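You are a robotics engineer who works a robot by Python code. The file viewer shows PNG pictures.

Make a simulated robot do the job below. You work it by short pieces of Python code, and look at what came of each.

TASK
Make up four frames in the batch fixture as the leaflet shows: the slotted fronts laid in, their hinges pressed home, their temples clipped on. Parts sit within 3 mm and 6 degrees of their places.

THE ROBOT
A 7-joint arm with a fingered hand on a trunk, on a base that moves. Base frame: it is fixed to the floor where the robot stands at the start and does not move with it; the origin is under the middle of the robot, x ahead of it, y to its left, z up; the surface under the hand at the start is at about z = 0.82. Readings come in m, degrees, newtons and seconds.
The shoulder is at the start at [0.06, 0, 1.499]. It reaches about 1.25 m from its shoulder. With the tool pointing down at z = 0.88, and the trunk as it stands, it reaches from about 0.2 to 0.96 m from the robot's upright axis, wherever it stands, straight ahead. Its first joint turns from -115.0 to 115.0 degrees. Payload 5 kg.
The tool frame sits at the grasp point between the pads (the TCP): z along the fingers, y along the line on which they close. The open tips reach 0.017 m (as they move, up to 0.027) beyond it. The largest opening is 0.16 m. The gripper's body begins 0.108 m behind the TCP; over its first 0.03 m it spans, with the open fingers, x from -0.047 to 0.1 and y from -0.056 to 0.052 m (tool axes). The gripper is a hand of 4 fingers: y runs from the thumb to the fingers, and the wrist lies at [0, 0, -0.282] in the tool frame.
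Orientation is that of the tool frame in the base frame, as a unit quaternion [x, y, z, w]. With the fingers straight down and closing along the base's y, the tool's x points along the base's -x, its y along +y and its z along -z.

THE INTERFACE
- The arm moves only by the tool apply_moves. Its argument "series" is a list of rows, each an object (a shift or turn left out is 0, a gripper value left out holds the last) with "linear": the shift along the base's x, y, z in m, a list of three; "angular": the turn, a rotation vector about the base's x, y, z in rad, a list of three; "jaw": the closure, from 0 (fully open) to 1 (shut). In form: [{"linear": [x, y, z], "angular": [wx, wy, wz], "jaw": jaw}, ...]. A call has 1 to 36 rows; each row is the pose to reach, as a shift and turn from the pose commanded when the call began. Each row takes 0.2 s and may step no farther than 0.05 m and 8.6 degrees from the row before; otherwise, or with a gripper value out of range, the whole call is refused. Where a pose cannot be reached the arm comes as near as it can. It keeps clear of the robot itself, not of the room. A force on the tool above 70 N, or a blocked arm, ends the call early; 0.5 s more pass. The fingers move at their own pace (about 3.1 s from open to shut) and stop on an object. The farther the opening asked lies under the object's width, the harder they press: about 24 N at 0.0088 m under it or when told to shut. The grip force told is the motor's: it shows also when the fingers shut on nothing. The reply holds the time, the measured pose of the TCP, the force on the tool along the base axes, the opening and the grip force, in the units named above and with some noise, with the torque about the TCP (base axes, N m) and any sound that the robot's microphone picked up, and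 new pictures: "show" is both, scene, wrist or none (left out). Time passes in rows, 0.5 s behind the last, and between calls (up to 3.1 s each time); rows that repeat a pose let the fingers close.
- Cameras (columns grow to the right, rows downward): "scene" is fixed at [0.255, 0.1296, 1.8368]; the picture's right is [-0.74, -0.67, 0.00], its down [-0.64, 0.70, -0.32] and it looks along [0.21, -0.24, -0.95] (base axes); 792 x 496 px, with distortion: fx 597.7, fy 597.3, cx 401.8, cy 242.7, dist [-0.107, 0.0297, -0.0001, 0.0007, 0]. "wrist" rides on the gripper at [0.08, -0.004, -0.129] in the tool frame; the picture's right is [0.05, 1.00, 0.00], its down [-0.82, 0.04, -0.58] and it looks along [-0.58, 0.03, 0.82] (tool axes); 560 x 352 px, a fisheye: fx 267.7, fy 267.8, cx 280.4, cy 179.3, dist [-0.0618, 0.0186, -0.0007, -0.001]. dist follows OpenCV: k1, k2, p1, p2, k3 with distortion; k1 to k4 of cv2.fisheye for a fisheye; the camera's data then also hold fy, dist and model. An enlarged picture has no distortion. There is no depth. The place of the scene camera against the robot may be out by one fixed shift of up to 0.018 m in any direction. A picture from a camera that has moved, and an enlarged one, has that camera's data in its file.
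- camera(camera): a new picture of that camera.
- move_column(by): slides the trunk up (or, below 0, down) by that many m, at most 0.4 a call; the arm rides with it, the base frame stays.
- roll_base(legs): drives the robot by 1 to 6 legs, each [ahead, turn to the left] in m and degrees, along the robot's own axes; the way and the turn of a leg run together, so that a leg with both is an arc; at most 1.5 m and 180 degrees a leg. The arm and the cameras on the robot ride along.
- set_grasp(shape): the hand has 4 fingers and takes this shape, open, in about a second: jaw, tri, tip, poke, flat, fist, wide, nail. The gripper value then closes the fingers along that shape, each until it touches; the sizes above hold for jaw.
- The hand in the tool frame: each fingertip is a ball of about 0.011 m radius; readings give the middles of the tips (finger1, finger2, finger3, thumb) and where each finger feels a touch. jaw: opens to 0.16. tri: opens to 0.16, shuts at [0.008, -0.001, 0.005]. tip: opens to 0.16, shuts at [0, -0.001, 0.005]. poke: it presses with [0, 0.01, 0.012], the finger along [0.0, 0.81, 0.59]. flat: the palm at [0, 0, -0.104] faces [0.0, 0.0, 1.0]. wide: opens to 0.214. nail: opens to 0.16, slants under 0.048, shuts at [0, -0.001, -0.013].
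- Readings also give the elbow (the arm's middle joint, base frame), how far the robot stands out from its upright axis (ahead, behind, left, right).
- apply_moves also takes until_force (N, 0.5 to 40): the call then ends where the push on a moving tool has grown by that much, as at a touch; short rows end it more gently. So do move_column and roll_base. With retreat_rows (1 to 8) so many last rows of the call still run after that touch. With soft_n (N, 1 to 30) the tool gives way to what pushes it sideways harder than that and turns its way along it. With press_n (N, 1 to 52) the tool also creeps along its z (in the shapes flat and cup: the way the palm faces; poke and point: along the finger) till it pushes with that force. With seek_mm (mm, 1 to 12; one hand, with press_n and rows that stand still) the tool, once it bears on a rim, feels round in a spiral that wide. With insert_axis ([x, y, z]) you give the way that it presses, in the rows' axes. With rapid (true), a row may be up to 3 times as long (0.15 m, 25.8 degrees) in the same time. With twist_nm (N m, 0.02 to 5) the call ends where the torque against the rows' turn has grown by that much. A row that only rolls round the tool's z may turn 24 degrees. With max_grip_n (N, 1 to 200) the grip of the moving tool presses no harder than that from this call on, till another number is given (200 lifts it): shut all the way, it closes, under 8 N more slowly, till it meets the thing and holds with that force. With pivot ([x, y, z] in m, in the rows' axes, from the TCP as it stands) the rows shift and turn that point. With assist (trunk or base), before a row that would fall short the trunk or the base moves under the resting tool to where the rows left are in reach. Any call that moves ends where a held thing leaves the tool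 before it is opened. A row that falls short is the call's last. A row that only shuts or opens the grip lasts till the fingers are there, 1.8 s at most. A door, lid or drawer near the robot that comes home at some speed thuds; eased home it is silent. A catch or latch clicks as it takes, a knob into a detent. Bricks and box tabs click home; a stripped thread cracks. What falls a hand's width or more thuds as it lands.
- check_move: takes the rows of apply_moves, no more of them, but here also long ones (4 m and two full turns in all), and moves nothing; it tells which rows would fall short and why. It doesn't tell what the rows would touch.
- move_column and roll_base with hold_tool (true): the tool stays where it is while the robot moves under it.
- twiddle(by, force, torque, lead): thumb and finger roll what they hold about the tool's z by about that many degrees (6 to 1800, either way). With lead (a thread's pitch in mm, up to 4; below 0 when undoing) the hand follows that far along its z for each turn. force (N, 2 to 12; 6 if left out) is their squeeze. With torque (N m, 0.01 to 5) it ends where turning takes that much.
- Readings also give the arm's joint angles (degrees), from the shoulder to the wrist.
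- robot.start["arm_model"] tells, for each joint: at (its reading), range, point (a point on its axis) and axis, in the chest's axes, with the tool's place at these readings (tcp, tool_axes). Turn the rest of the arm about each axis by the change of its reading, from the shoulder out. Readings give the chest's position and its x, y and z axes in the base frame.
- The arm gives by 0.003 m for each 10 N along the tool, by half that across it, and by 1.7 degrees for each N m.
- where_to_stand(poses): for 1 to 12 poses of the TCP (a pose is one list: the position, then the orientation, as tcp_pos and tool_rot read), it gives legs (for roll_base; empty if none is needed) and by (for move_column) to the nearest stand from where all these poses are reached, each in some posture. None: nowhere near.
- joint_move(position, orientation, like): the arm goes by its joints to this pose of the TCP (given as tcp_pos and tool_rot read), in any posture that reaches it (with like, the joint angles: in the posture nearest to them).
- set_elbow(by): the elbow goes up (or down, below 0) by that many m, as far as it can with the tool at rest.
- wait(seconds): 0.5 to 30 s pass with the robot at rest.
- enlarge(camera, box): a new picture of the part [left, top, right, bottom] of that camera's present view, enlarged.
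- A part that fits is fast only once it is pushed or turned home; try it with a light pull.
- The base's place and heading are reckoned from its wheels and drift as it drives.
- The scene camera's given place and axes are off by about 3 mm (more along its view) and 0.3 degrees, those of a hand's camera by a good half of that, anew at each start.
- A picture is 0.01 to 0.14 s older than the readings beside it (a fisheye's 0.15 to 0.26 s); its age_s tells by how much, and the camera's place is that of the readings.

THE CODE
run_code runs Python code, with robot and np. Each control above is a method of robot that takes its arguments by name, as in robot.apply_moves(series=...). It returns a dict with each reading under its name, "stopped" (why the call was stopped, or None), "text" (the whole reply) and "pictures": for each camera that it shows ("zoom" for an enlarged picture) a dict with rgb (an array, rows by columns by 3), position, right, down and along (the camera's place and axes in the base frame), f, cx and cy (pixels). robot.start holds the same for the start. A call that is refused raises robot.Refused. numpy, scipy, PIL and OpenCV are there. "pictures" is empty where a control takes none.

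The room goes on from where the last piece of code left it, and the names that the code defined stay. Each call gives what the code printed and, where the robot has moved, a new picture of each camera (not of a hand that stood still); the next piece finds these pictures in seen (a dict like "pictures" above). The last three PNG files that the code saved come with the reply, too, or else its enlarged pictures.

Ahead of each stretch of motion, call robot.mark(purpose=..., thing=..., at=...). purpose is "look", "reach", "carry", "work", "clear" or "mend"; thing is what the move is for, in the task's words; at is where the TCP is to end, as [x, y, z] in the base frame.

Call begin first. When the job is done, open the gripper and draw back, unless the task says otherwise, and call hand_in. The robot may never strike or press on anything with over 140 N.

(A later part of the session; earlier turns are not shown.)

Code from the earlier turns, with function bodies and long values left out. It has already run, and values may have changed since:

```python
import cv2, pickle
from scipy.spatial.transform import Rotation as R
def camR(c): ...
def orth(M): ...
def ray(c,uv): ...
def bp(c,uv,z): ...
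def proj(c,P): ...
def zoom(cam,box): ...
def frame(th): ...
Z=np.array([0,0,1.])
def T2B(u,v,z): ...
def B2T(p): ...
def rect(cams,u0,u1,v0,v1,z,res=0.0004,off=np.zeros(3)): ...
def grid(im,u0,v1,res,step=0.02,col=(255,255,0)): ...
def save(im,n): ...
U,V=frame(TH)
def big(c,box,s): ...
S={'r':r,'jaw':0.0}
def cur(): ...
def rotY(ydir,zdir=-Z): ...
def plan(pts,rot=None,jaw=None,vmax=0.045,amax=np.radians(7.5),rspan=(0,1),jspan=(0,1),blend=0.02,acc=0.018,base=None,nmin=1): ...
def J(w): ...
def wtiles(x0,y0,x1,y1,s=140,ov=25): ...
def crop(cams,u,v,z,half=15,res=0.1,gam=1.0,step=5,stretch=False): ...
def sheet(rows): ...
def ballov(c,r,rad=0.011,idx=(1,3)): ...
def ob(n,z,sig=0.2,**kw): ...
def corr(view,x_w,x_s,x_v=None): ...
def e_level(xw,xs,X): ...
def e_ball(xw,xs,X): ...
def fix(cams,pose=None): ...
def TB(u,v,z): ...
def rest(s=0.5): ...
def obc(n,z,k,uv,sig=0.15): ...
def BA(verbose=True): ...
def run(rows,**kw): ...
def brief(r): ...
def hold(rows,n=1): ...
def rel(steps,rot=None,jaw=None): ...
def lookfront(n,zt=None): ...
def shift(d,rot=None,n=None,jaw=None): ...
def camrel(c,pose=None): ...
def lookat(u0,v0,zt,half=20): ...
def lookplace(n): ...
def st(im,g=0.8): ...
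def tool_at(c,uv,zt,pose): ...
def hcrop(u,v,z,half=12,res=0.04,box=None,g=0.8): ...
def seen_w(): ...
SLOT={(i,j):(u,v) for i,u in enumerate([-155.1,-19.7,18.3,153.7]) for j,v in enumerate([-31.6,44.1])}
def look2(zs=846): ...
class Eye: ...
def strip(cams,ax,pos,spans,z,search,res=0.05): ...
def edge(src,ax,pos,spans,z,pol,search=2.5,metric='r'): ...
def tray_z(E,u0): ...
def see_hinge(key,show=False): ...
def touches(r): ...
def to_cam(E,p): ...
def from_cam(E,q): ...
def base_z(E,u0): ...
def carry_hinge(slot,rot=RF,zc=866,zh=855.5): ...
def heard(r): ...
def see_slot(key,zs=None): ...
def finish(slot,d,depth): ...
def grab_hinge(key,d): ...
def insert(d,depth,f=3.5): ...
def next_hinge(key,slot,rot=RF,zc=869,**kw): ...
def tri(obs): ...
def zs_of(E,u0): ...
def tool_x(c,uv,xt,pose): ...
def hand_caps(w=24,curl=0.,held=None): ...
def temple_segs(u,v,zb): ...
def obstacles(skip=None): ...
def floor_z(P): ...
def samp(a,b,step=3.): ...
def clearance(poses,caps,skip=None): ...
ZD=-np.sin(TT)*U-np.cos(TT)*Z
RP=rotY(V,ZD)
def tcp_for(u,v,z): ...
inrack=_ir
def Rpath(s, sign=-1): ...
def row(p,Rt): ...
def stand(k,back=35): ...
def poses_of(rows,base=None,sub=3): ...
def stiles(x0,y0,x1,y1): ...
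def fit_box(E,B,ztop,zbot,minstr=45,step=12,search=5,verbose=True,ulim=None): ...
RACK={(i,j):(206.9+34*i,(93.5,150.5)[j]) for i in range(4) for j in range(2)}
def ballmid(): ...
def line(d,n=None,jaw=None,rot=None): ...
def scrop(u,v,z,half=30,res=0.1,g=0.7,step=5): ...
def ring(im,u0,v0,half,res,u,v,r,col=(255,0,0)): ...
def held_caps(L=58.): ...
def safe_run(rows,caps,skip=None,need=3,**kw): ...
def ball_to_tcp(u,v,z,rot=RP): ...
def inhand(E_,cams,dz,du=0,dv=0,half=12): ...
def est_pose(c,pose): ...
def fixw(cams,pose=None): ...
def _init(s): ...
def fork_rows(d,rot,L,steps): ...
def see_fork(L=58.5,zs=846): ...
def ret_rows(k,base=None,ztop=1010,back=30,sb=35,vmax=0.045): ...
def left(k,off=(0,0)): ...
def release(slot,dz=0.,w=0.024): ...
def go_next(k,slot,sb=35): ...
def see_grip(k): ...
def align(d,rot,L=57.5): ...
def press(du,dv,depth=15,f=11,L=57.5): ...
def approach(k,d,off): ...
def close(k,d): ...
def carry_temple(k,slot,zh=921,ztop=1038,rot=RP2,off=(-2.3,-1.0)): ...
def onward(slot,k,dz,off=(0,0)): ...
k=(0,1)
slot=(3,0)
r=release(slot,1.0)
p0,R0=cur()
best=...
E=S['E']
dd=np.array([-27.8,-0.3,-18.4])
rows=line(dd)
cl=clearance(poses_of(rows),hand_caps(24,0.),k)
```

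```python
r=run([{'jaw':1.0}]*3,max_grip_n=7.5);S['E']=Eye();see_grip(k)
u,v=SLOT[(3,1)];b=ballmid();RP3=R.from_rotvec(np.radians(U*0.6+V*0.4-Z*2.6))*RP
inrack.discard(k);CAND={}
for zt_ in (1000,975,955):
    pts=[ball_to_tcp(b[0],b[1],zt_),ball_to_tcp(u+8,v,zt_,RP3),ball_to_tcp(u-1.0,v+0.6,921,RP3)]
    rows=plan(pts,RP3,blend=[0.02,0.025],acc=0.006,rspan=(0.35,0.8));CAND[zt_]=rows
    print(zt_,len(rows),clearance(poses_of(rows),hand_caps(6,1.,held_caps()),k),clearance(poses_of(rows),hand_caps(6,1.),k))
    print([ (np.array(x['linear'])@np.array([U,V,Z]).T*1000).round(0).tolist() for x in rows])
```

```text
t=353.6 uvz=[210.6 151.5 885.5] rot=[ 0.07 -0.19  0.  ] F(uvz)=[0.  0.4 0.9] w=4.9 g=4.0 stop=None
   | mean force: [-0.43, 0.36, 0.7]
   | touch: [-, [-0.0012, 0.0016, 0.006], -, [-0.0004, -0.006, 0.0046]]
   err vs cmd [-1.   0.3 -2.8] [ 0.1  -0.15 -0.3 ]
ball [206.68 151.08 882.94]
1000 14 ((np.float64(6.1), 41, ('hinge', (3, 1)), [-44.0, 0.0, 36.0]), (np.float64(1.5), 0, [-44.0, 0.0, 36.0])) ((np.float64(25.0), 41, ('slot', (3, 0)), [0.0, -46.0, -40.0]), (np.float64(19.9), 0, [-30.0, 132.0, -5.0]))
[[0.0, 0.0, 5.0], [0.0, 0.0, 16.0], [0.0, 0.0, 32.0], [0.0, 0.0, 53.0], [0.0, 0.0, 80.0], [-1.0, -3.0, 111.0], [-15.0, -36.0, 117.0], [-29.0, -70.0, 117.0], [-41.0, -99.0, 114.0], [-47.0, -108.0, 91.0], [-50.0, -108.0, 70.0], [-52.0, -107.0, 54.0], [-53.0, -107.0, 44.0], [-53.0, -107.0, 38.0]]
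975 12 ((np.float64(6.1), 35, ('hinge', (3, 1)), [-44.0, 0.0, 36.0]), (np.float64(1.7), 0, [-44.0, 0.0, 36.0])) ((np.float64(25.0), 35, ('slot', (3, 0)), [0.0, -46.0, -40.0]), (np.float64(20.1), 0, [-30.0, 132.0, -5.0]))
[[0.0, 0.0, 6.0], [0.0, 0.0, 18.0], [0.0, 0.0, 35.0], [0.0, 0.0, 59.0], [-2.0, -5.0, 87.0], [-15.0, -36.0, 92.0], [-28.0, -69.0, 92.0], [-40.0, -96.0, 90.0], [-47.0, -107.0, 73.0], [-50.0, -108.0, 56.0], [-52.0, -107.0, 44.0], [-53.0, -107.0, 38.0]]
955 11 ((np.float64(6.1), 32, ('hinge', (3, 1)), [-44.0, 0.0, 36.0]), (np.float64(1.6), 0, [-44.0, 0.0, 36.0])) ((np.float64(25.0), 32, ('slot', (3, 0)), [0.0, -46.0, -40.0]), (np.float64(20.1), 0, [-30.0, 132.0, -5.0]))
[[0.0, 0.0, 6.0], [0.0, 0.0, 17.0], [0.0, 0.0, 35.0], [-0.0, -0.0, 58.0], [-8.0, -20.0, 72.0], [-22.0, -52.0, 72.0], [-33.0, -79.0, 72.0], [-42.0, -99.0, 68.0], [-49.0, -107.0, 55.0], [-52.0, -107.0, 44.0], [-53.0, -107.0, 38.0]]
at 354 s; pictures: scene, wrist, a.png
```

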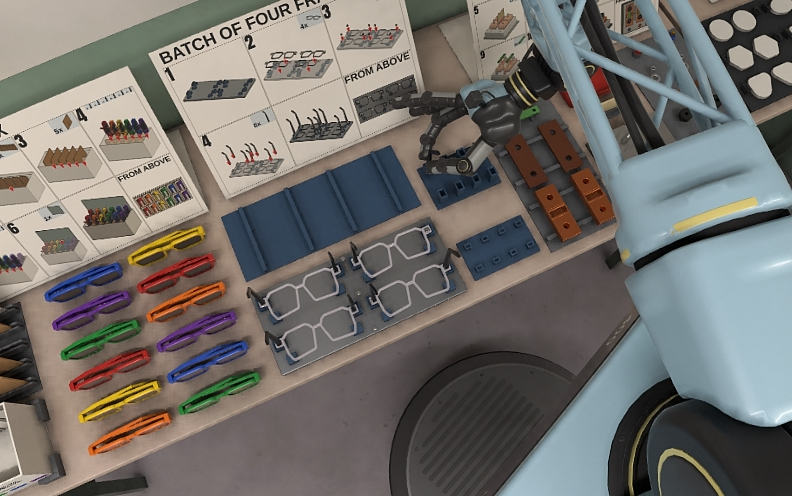

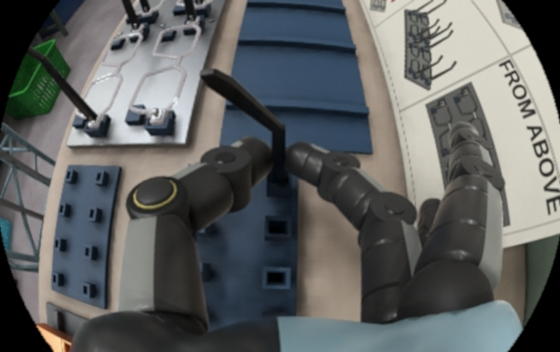

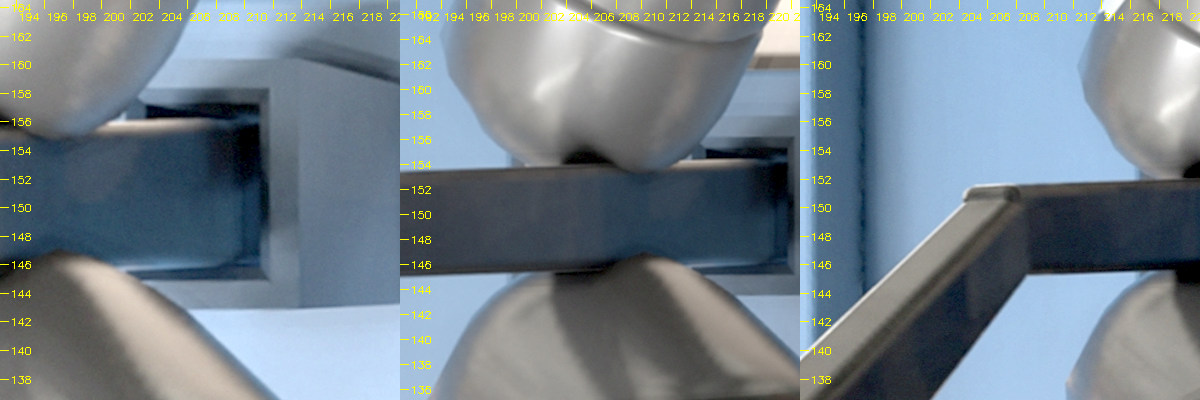

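```python
RP3=R.from_rotvec(np.radians(U*-0.3+V*0.4-Z*2.8))*RP
pts=[ball_to_tcp(b[0],b[1],962),ball_to_tcp(u+6,v,962,RP3),ball_to_tcp(u-1.0,v+1.0,921,RP3)]
rows=plan(pts,RP3,blend=[0.02,0.025],acc=0.005,rspan=(0.35,0.8))
robot.mark(purpose='carry',thing='temple',at=ball_to_tcp(u,v,905,RP3).tolist())
safe_run(rows,hand_caps(6,1.,held_caps()),skip=k,max_grip_n=11);rest(0.6);E=see_fork(L=57.5)
```

```text
13 ((np.float64(6.1), 38, ('hinge', (3, 1)), [-44.0, 0.0, 36.0]), (np.float64(1.2), 0, [-44.0, 0.0, 36.0])) every row is in reach
t=356.7 uvz=[156.6  43.4 923.3] rot=[-0.53  0.36 -2.73] F(uvz)=[0.1 0.1 0.1] w=5.1 g=4.8 stop=None
   | touch: [-, [-0.0005, 0.0018, 0.0056], -, [-0.0005, -0.0058, 0.0049]]
   err vs cmd [-1.5 -0.9 -3.2] [-0.14 -0.19 -0.23]
t=357.3 uvz=[156.6  43.4 923.5] rot=[-0.48  0.33 -2.65] F(uvz)=[-0.4  0.4  0. ] w=5.1 g=5.2 stop=None
   | mean force: [0.01, -0.06, 0.07]
   | touch: [-, [-0.0003, 0.0022, 0.0053], -, [0.0005, -0.0061, 0.0052]]
ball [152.36  43.55 920.8 ] fork z 863.3
at 357 s; pictures: scene, wrist, a.png
```

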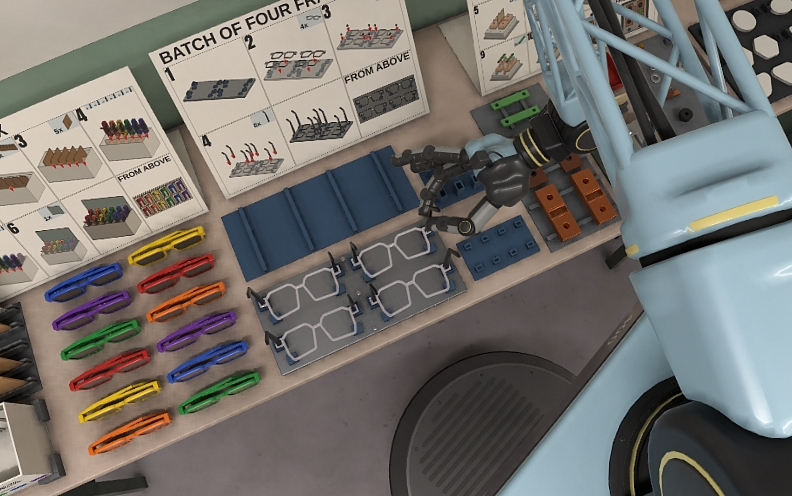

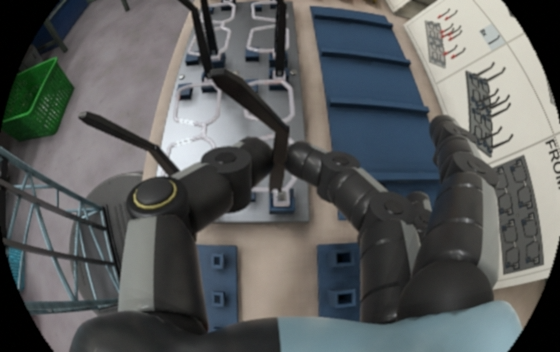

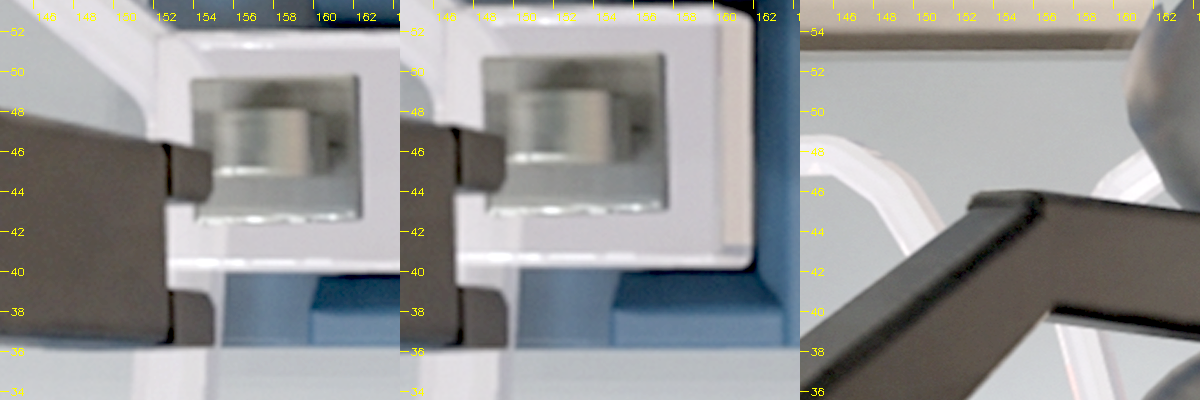

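```python
rows=fork_rows((0.3,5.6,-5),(0.7,0,0),57.5,[(0.4,0.25),(0.85,0.65),(1,1)])
robot.mark(purpose='carry',thing='temple',at=(cur()[0]+np.array(rows[-1]['linear'])).tolist())
r=run(rows,max_grip_n=12);rest(0.5);print(r['text']);E=see_fork(L=57.5)
```

```text
t=358.2 uvz=[156.7  48.9 918.5] rot=[ 0.27  0.63 -2.5 ] F(uvz)=[ 1.  -0.7 -0.2] w=5.1 g=5.9 stop=None
   | touch: [-, [0.0, 0.0022, 0.0061], -, [-0.0002, -0.0063, 0.005]]
   err vs cmd [-1.8 -0.2 -3. ] [-0.03  0.06 -0.01]
t=358.7 uvz=[156.8  49.1 918.7] rot=[ 0.44  0.52 -2.59] F(uvz)=[ 0.3 -0.5  0.6] w=5.1 g=5.3 stop=None
   | mean force: [0.06, 0.12, 0.18]
   | touch: [-, [-0.0003, 0.0025, 0.0055], -, [0.0, -0.0058, 0.0052]]
clock: 358.2
tcp_pos: [0.4621, -0.1665, 0.9185]
tool_rot: [0.746, 0.476, 0.395, -0.249]
ft_force: [-1.0, -0.7, -0.2]
moment: [0.0, 0.03, 0.03]
gripper_width: 0.0051
gripper_force: 5.9
shape: tip
fingertips: [[0.0301, 0.0978, 0.0026], [-0.0001, 0.011, 0.006], [-0.0301, 0.0991, 0.0029], [0.0004, -0.0168, 0.0037]]
touch: [-, [0.0, 0.0022, 0.0061], -, [-0.0002, -0.0063, 0.005]]
joint angles: [31.4, 82.8, -19.0, 107.8, -94.5, -73.2, 76.1]
elbow: [0.4767, -0.2746, 1.5158]
joints allow a turn about the tool's z of: [90.0, -250.0]
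trunk travel left (down, up): [-0.846, 0.144]
robot x, y, heading: [-0.0011, 0.0002, -0.5]
stands out: [0.577, 0.31, 0.35, 0.44]
chest position: [-0.001, 0.0004, 1.4933]
chest axes: [[1.0, -0.0048, -0.0001], [0.0048, 1.0, 0.0001], [0.0001, -0.0001, 1.0]]
stops so far: 1, the hardest at 74 N
ball [152.09  49.46 915.88] fork z 858.4
at 359 s; pictures: scene, wrist, a.png
```

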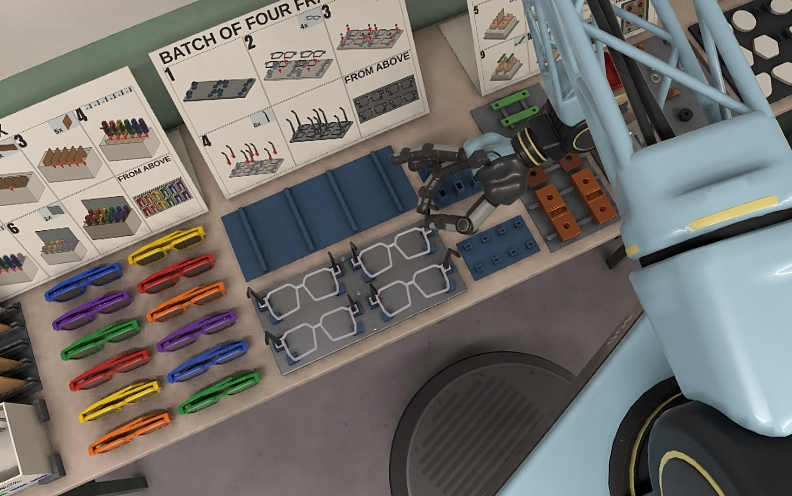

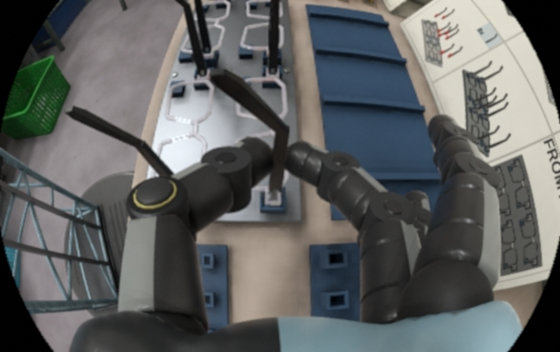

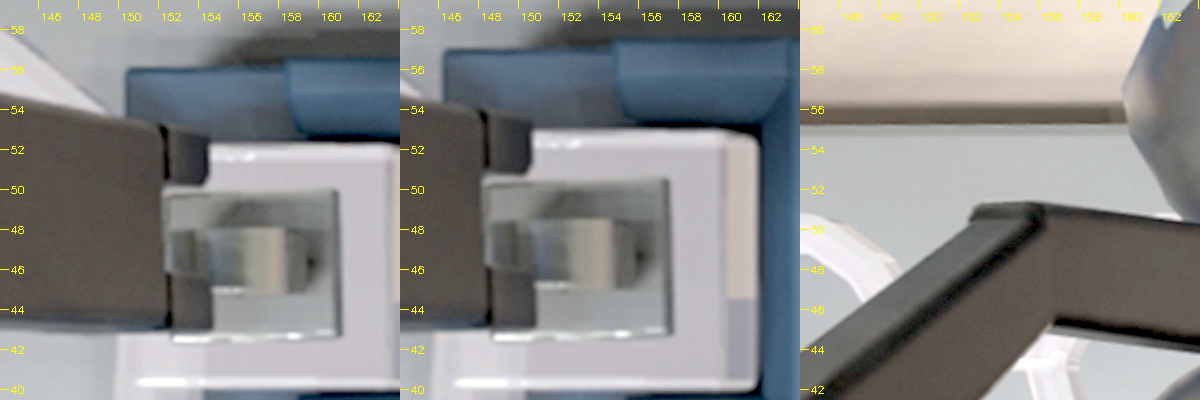

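```python
c=B2T(cur()[0])*1000;du,dv=0.6,-1.35
robot.mark(purpose='work',thing='temple',at=TB(c[0]+du,c[1]+dv,c[2]-12).tolist())
zs=[0.5,2,4,6.5,9,10.5,12,13.3,14.5,15.5]
r=run(rel([(du,dv,-z) for z in zs]),until_force=11,max_grip_n=17);print(heard(r));E=see_fork(L=57.5)
```

```text
t=361.5 uvz=[159.4  47.5 907.3] rot=[ 0.37  0.5  -2.73] F(uvz)=[0.4 0.2 4.1] w=4.8 g=17.0 stop=stopped in row 10: the force on the tool changed by as much as was asked; the commanded pose now lies on the row's line, as far along as the tool got
   | touch: [-, [0.0005, 0.0028, 0.0048], -, [0.0005, -0.0058, 0.0045]]
   | heard: snap
   | stopped in row 10: the force on the tool changed by as much as was asked; the commanded pose now lies on the row's line, as far along as the tool got
['heard: snap']
ball [154.77  47.53 904.43] fork z 846.9
at 362 s; pictures: scene, wrist, a.png
```

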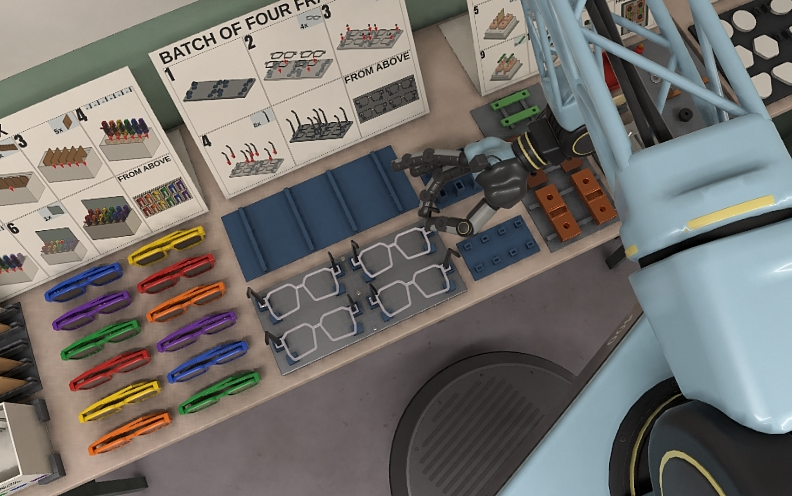

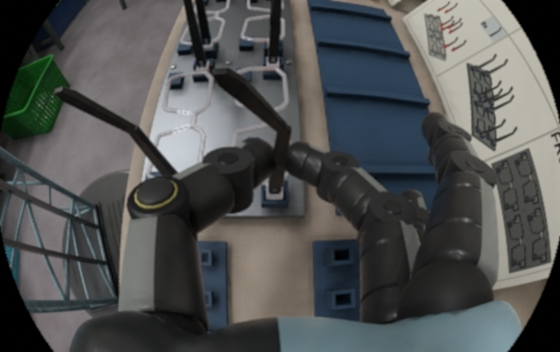

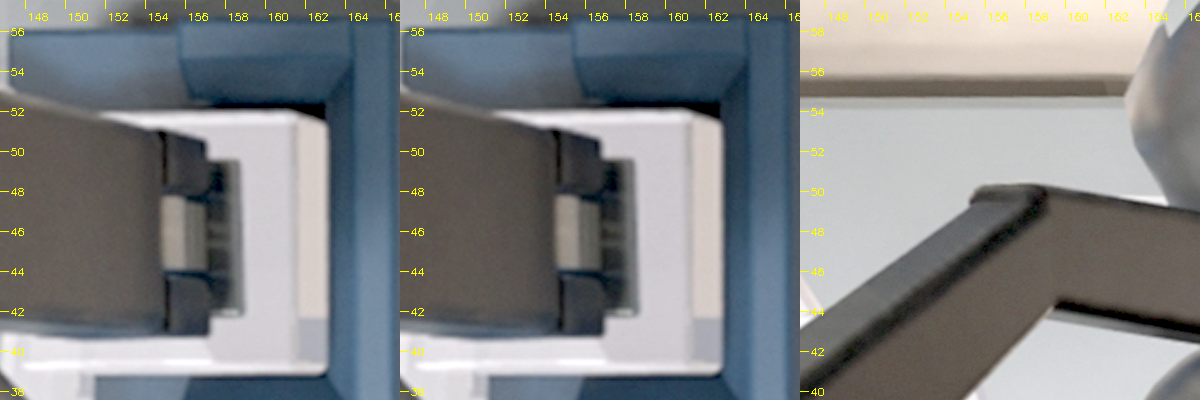

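```python
slot=(3,1);r=release(slot,1.0);print(heard(r))
p0,R0=cur();goal=TB(310,45,1040)
robot.mark(purpose='clear',thing='temple',at=goal.tolist())
rows=plan([p0-ZD*0.06,goal],RP,jaw=0.0,blend=0.03,acc=0.006,rspan=(0.3,0.9),jspan=(0.55,1.0))
print([((np.array(x['linear'])@np.array([U,V,Z]).T*1000).round(0).tolist(),round(x['jaw'],2)) for x in rows])
rows+= [dict(rows[-1])]*6
safe_run(rows,hand_caps(24,0.),skip=('s',slot),need=10,max_grip_n=200);r=rest(1.0);print(heard(r))
```

```text
t=363.5 uvz=[159.4  47.9 907.4] rot=[ 0.31  0.6  -2.63] F(uvz)=[0.3 0.  0.3] w=26.3 g=0.1 stop=None
   err vs cmd [ 0.1  0.4 -0.9] [-0.05  0.1   0.1 ]
[]
[([5.0, 0.0, 3.0], 0.85), ([14.0, 0.0, 10.0], 0.85), ([27.0, -0.0, 19.0], 0.85), ([45.0, -0.0, 33.0], 0.85), ([66.0, -0.0, 51.0], 0.85), ([90.0, -1.0, 74.0], 0.85), ([110.0, -2.0, 94.0], 0.69), ([127.0, -2.0, 109.0], 0.52), ([139.0, -3.0, 121.0], 0.34), ([147.0, -3.0, 129.0], 0.17), ([151.0, -3.0, 133.0], 0.0)]
17 ((np.float64(25.4), 0, ('slot', (3, 0)), [0.0, -45.0, -30.0]), (np.float64(46.1), 0, [0.0, -25.0, 4.0])) every row is in reach
t=367.4 uvz=[ 310.    45.7 1038.5] rot=[ 0.09 -0.33 -0.37] F(uvz)=[-0.   0.1  0.2] w=147.0 g=0.1 stop=None
   | mean force: [-0.33, -0.11, 0.28]
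   err vs cmd [ 0.1  1.  -2.4] [ 0.04 -0.23 -0.27]
t=368.4 uvz=[ 310.    45.7 1038.5] rot=[ 0.09 -0.33 -0.37] F(uvz)=[-0.1 -0.   0.1] w=159.8 g=0.1 stop=None
   | mean force: [-0.14, -0.16, 0.23]
[]
at 368 s; pictures: scene, wrist
```

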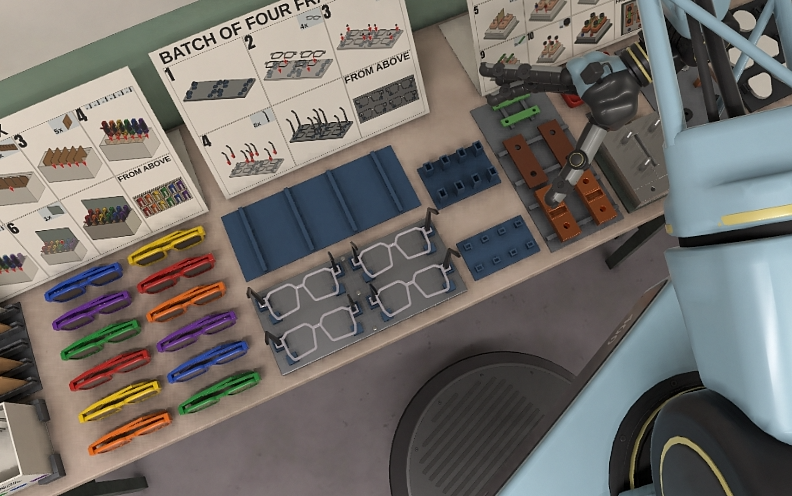

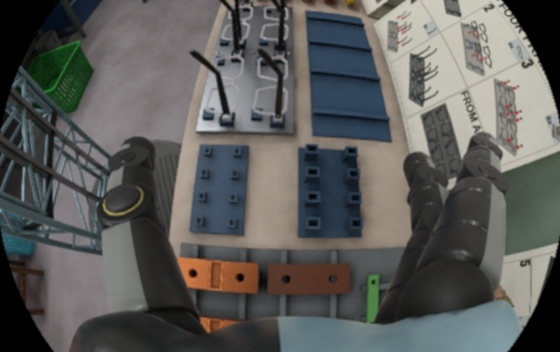

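```python
ks=[(i,j) for j in (1,0) for i in range(4)]
rowsI=[]
for z_ in (941.0,846):
    for j in (1,0):
        rowsI.append(np.hstack([scrop(SLOT[(i,j)][0],SLOT[(i,j)][1],z_,half=14,res=0.1,step=4) for i in range(4)]))
save(np.vstack(rowsI),'a')
mos=rect(fix(stiles(225,180,485,390)),-0.19,0.19,-0.09,0.085,0.845,0.0003);save(mos,'b')
a0=robot.start['pictures']['scene']['rgb'];a1=robot.camera(camera='scene')['pictures']['scene']['rgb']
df=np.clip(np.abs(a0.astype(int)-a1.astype(int))*3,0,255).astype(np.uint8)
save(np.vstack([np.hstack([a0,a1]),np.hstack([df,df*0])]),'c')
```

```text
at 368 s; pictures: a.png, b.png, c.png
```

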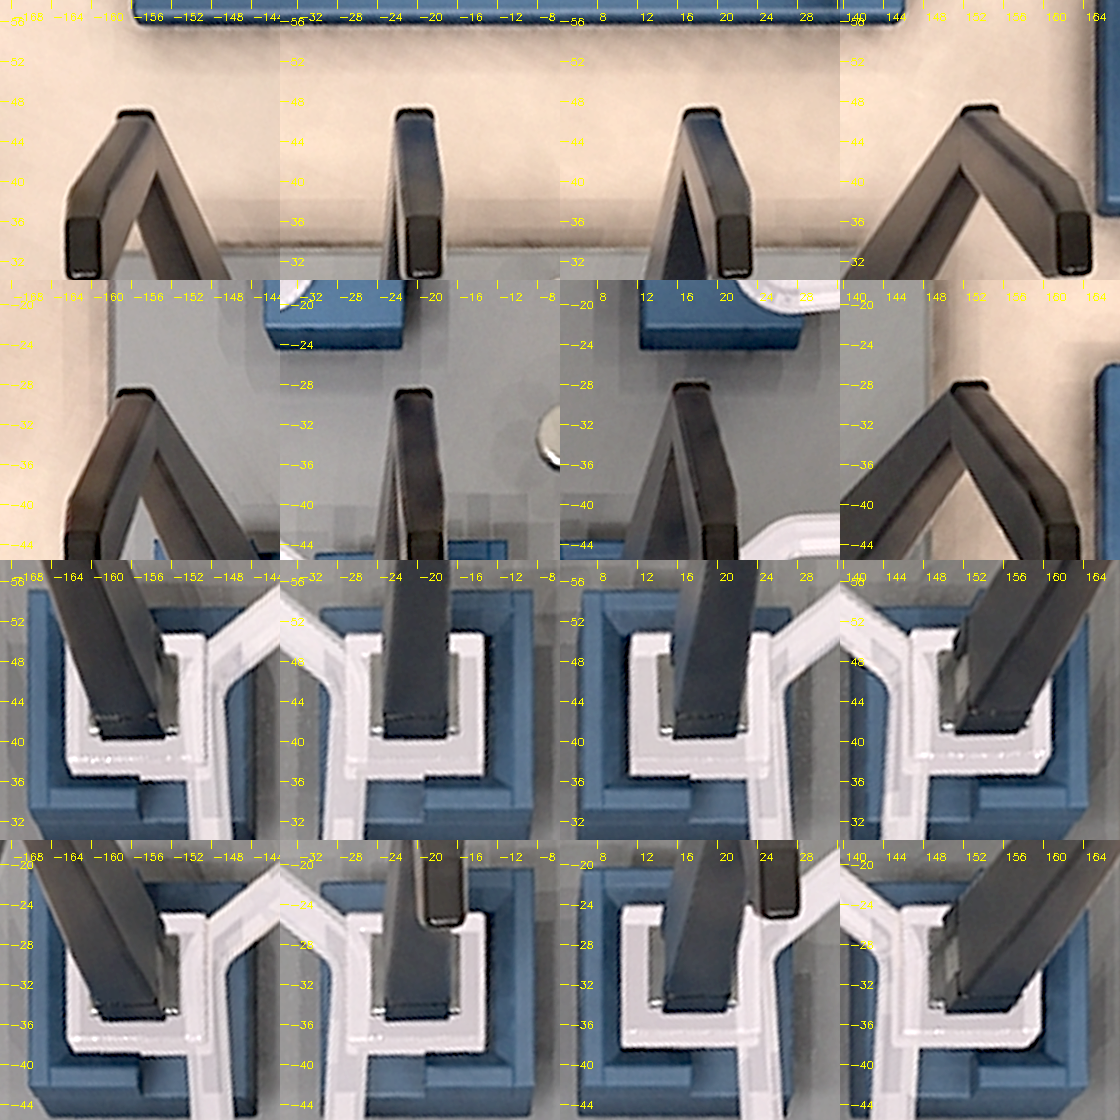

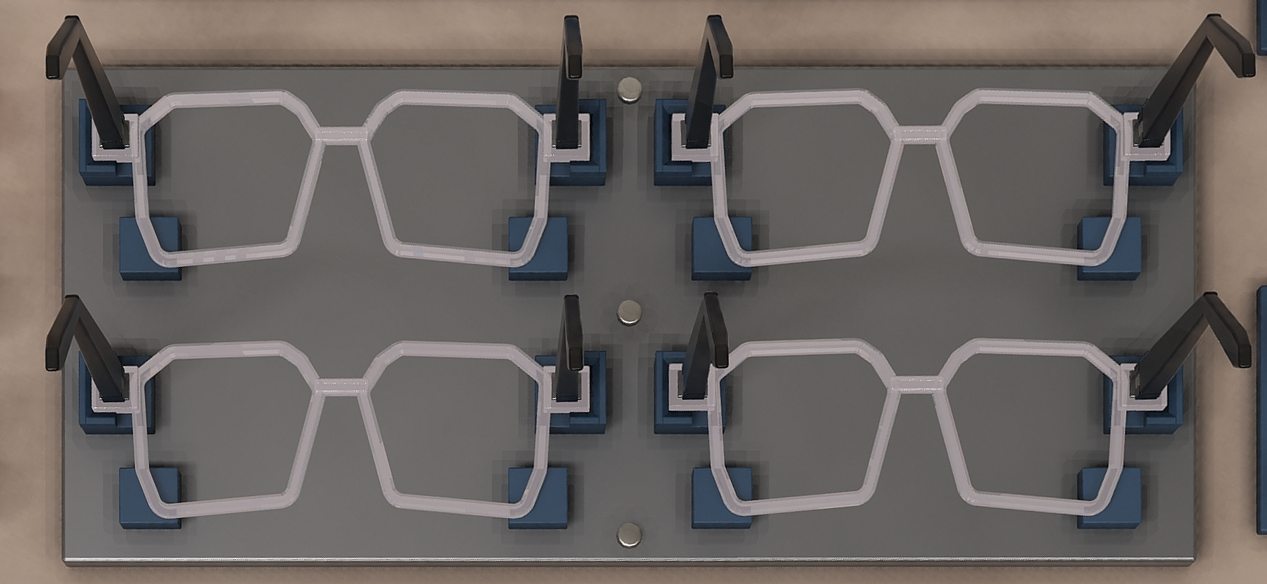

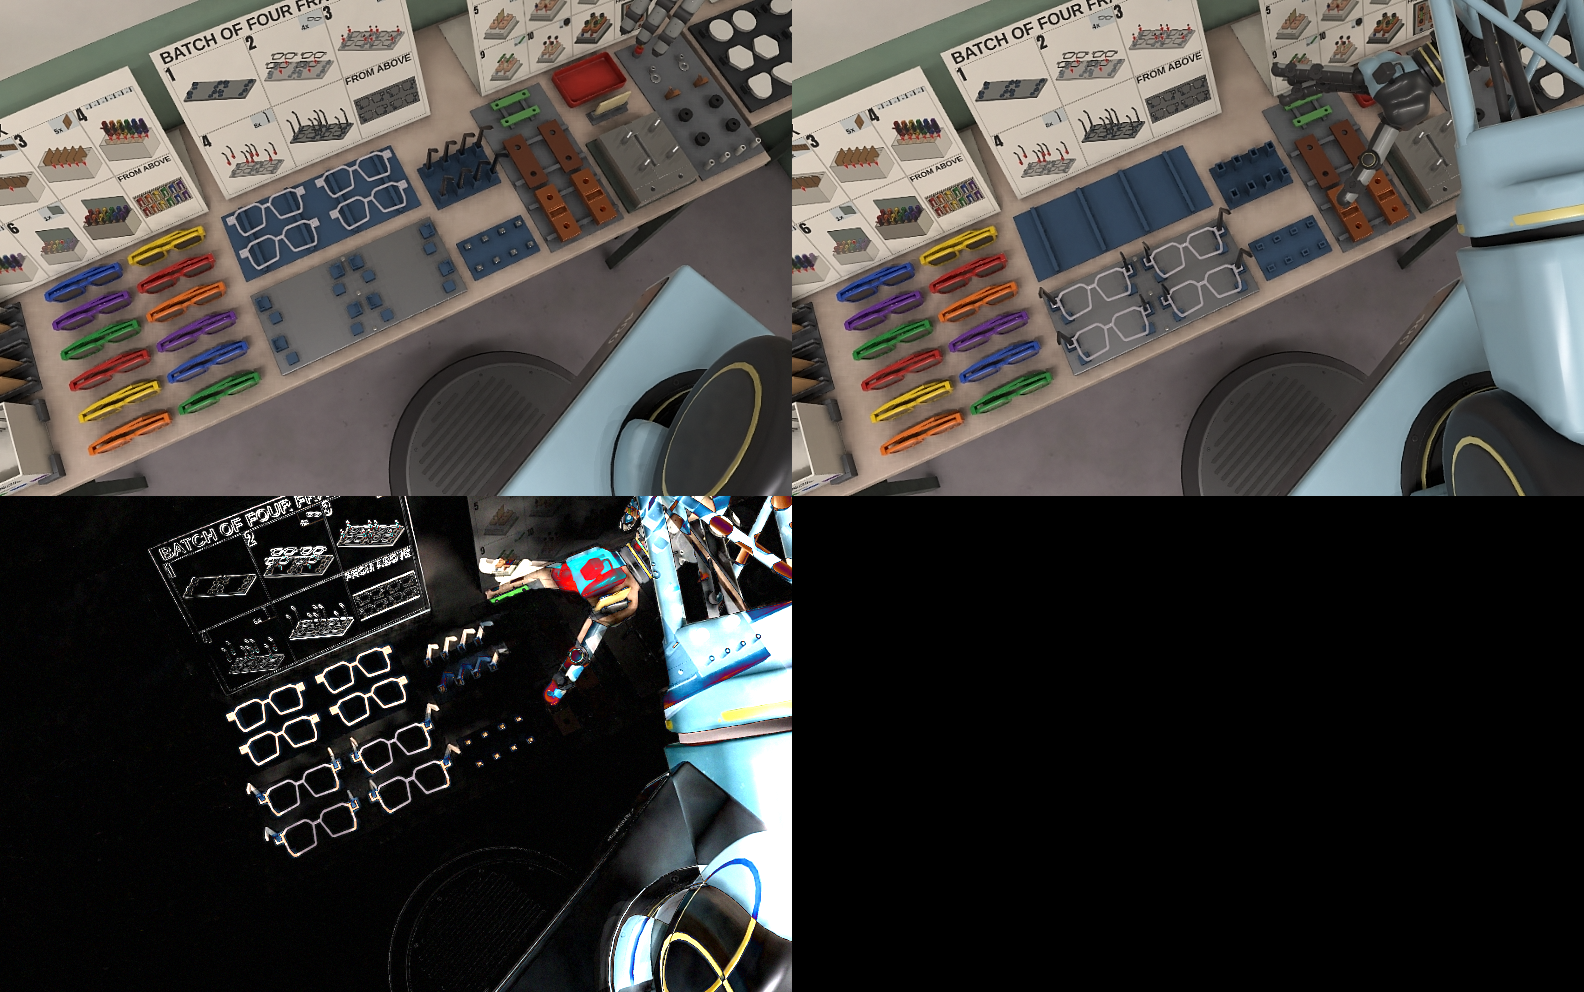

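```python
g0=cv2.cvtColor(a0,cv2.COLOR_RGB2GRAY);g1=cv2.cvtColor(a1,cv2.COLOR_RGB2GRAY)
pts=np.float32([[385,95],[370,38],[320,125],[220,90],[255,160]]).reshape(-1,1,2)
p1,stt,_=cv2.calcOpticalFlowPyrLK(g0,g1,pts,None,winSize=(41,41))
print((p1-pts).reshape(-1,2).round(2),'px; about 1.75 mm per px')
```

```text
[[-0.78 -1.63]
 [-1.26 -1.55]
 [-0.53 -1.16]
 [-0.49 -0.51]
 [-0.18 -0.56]] px; about 1.75 mm per px
at 368 s; pictures: none, as the robot has not moved
```

Request:
hand_in()

```text
Handed in.
```

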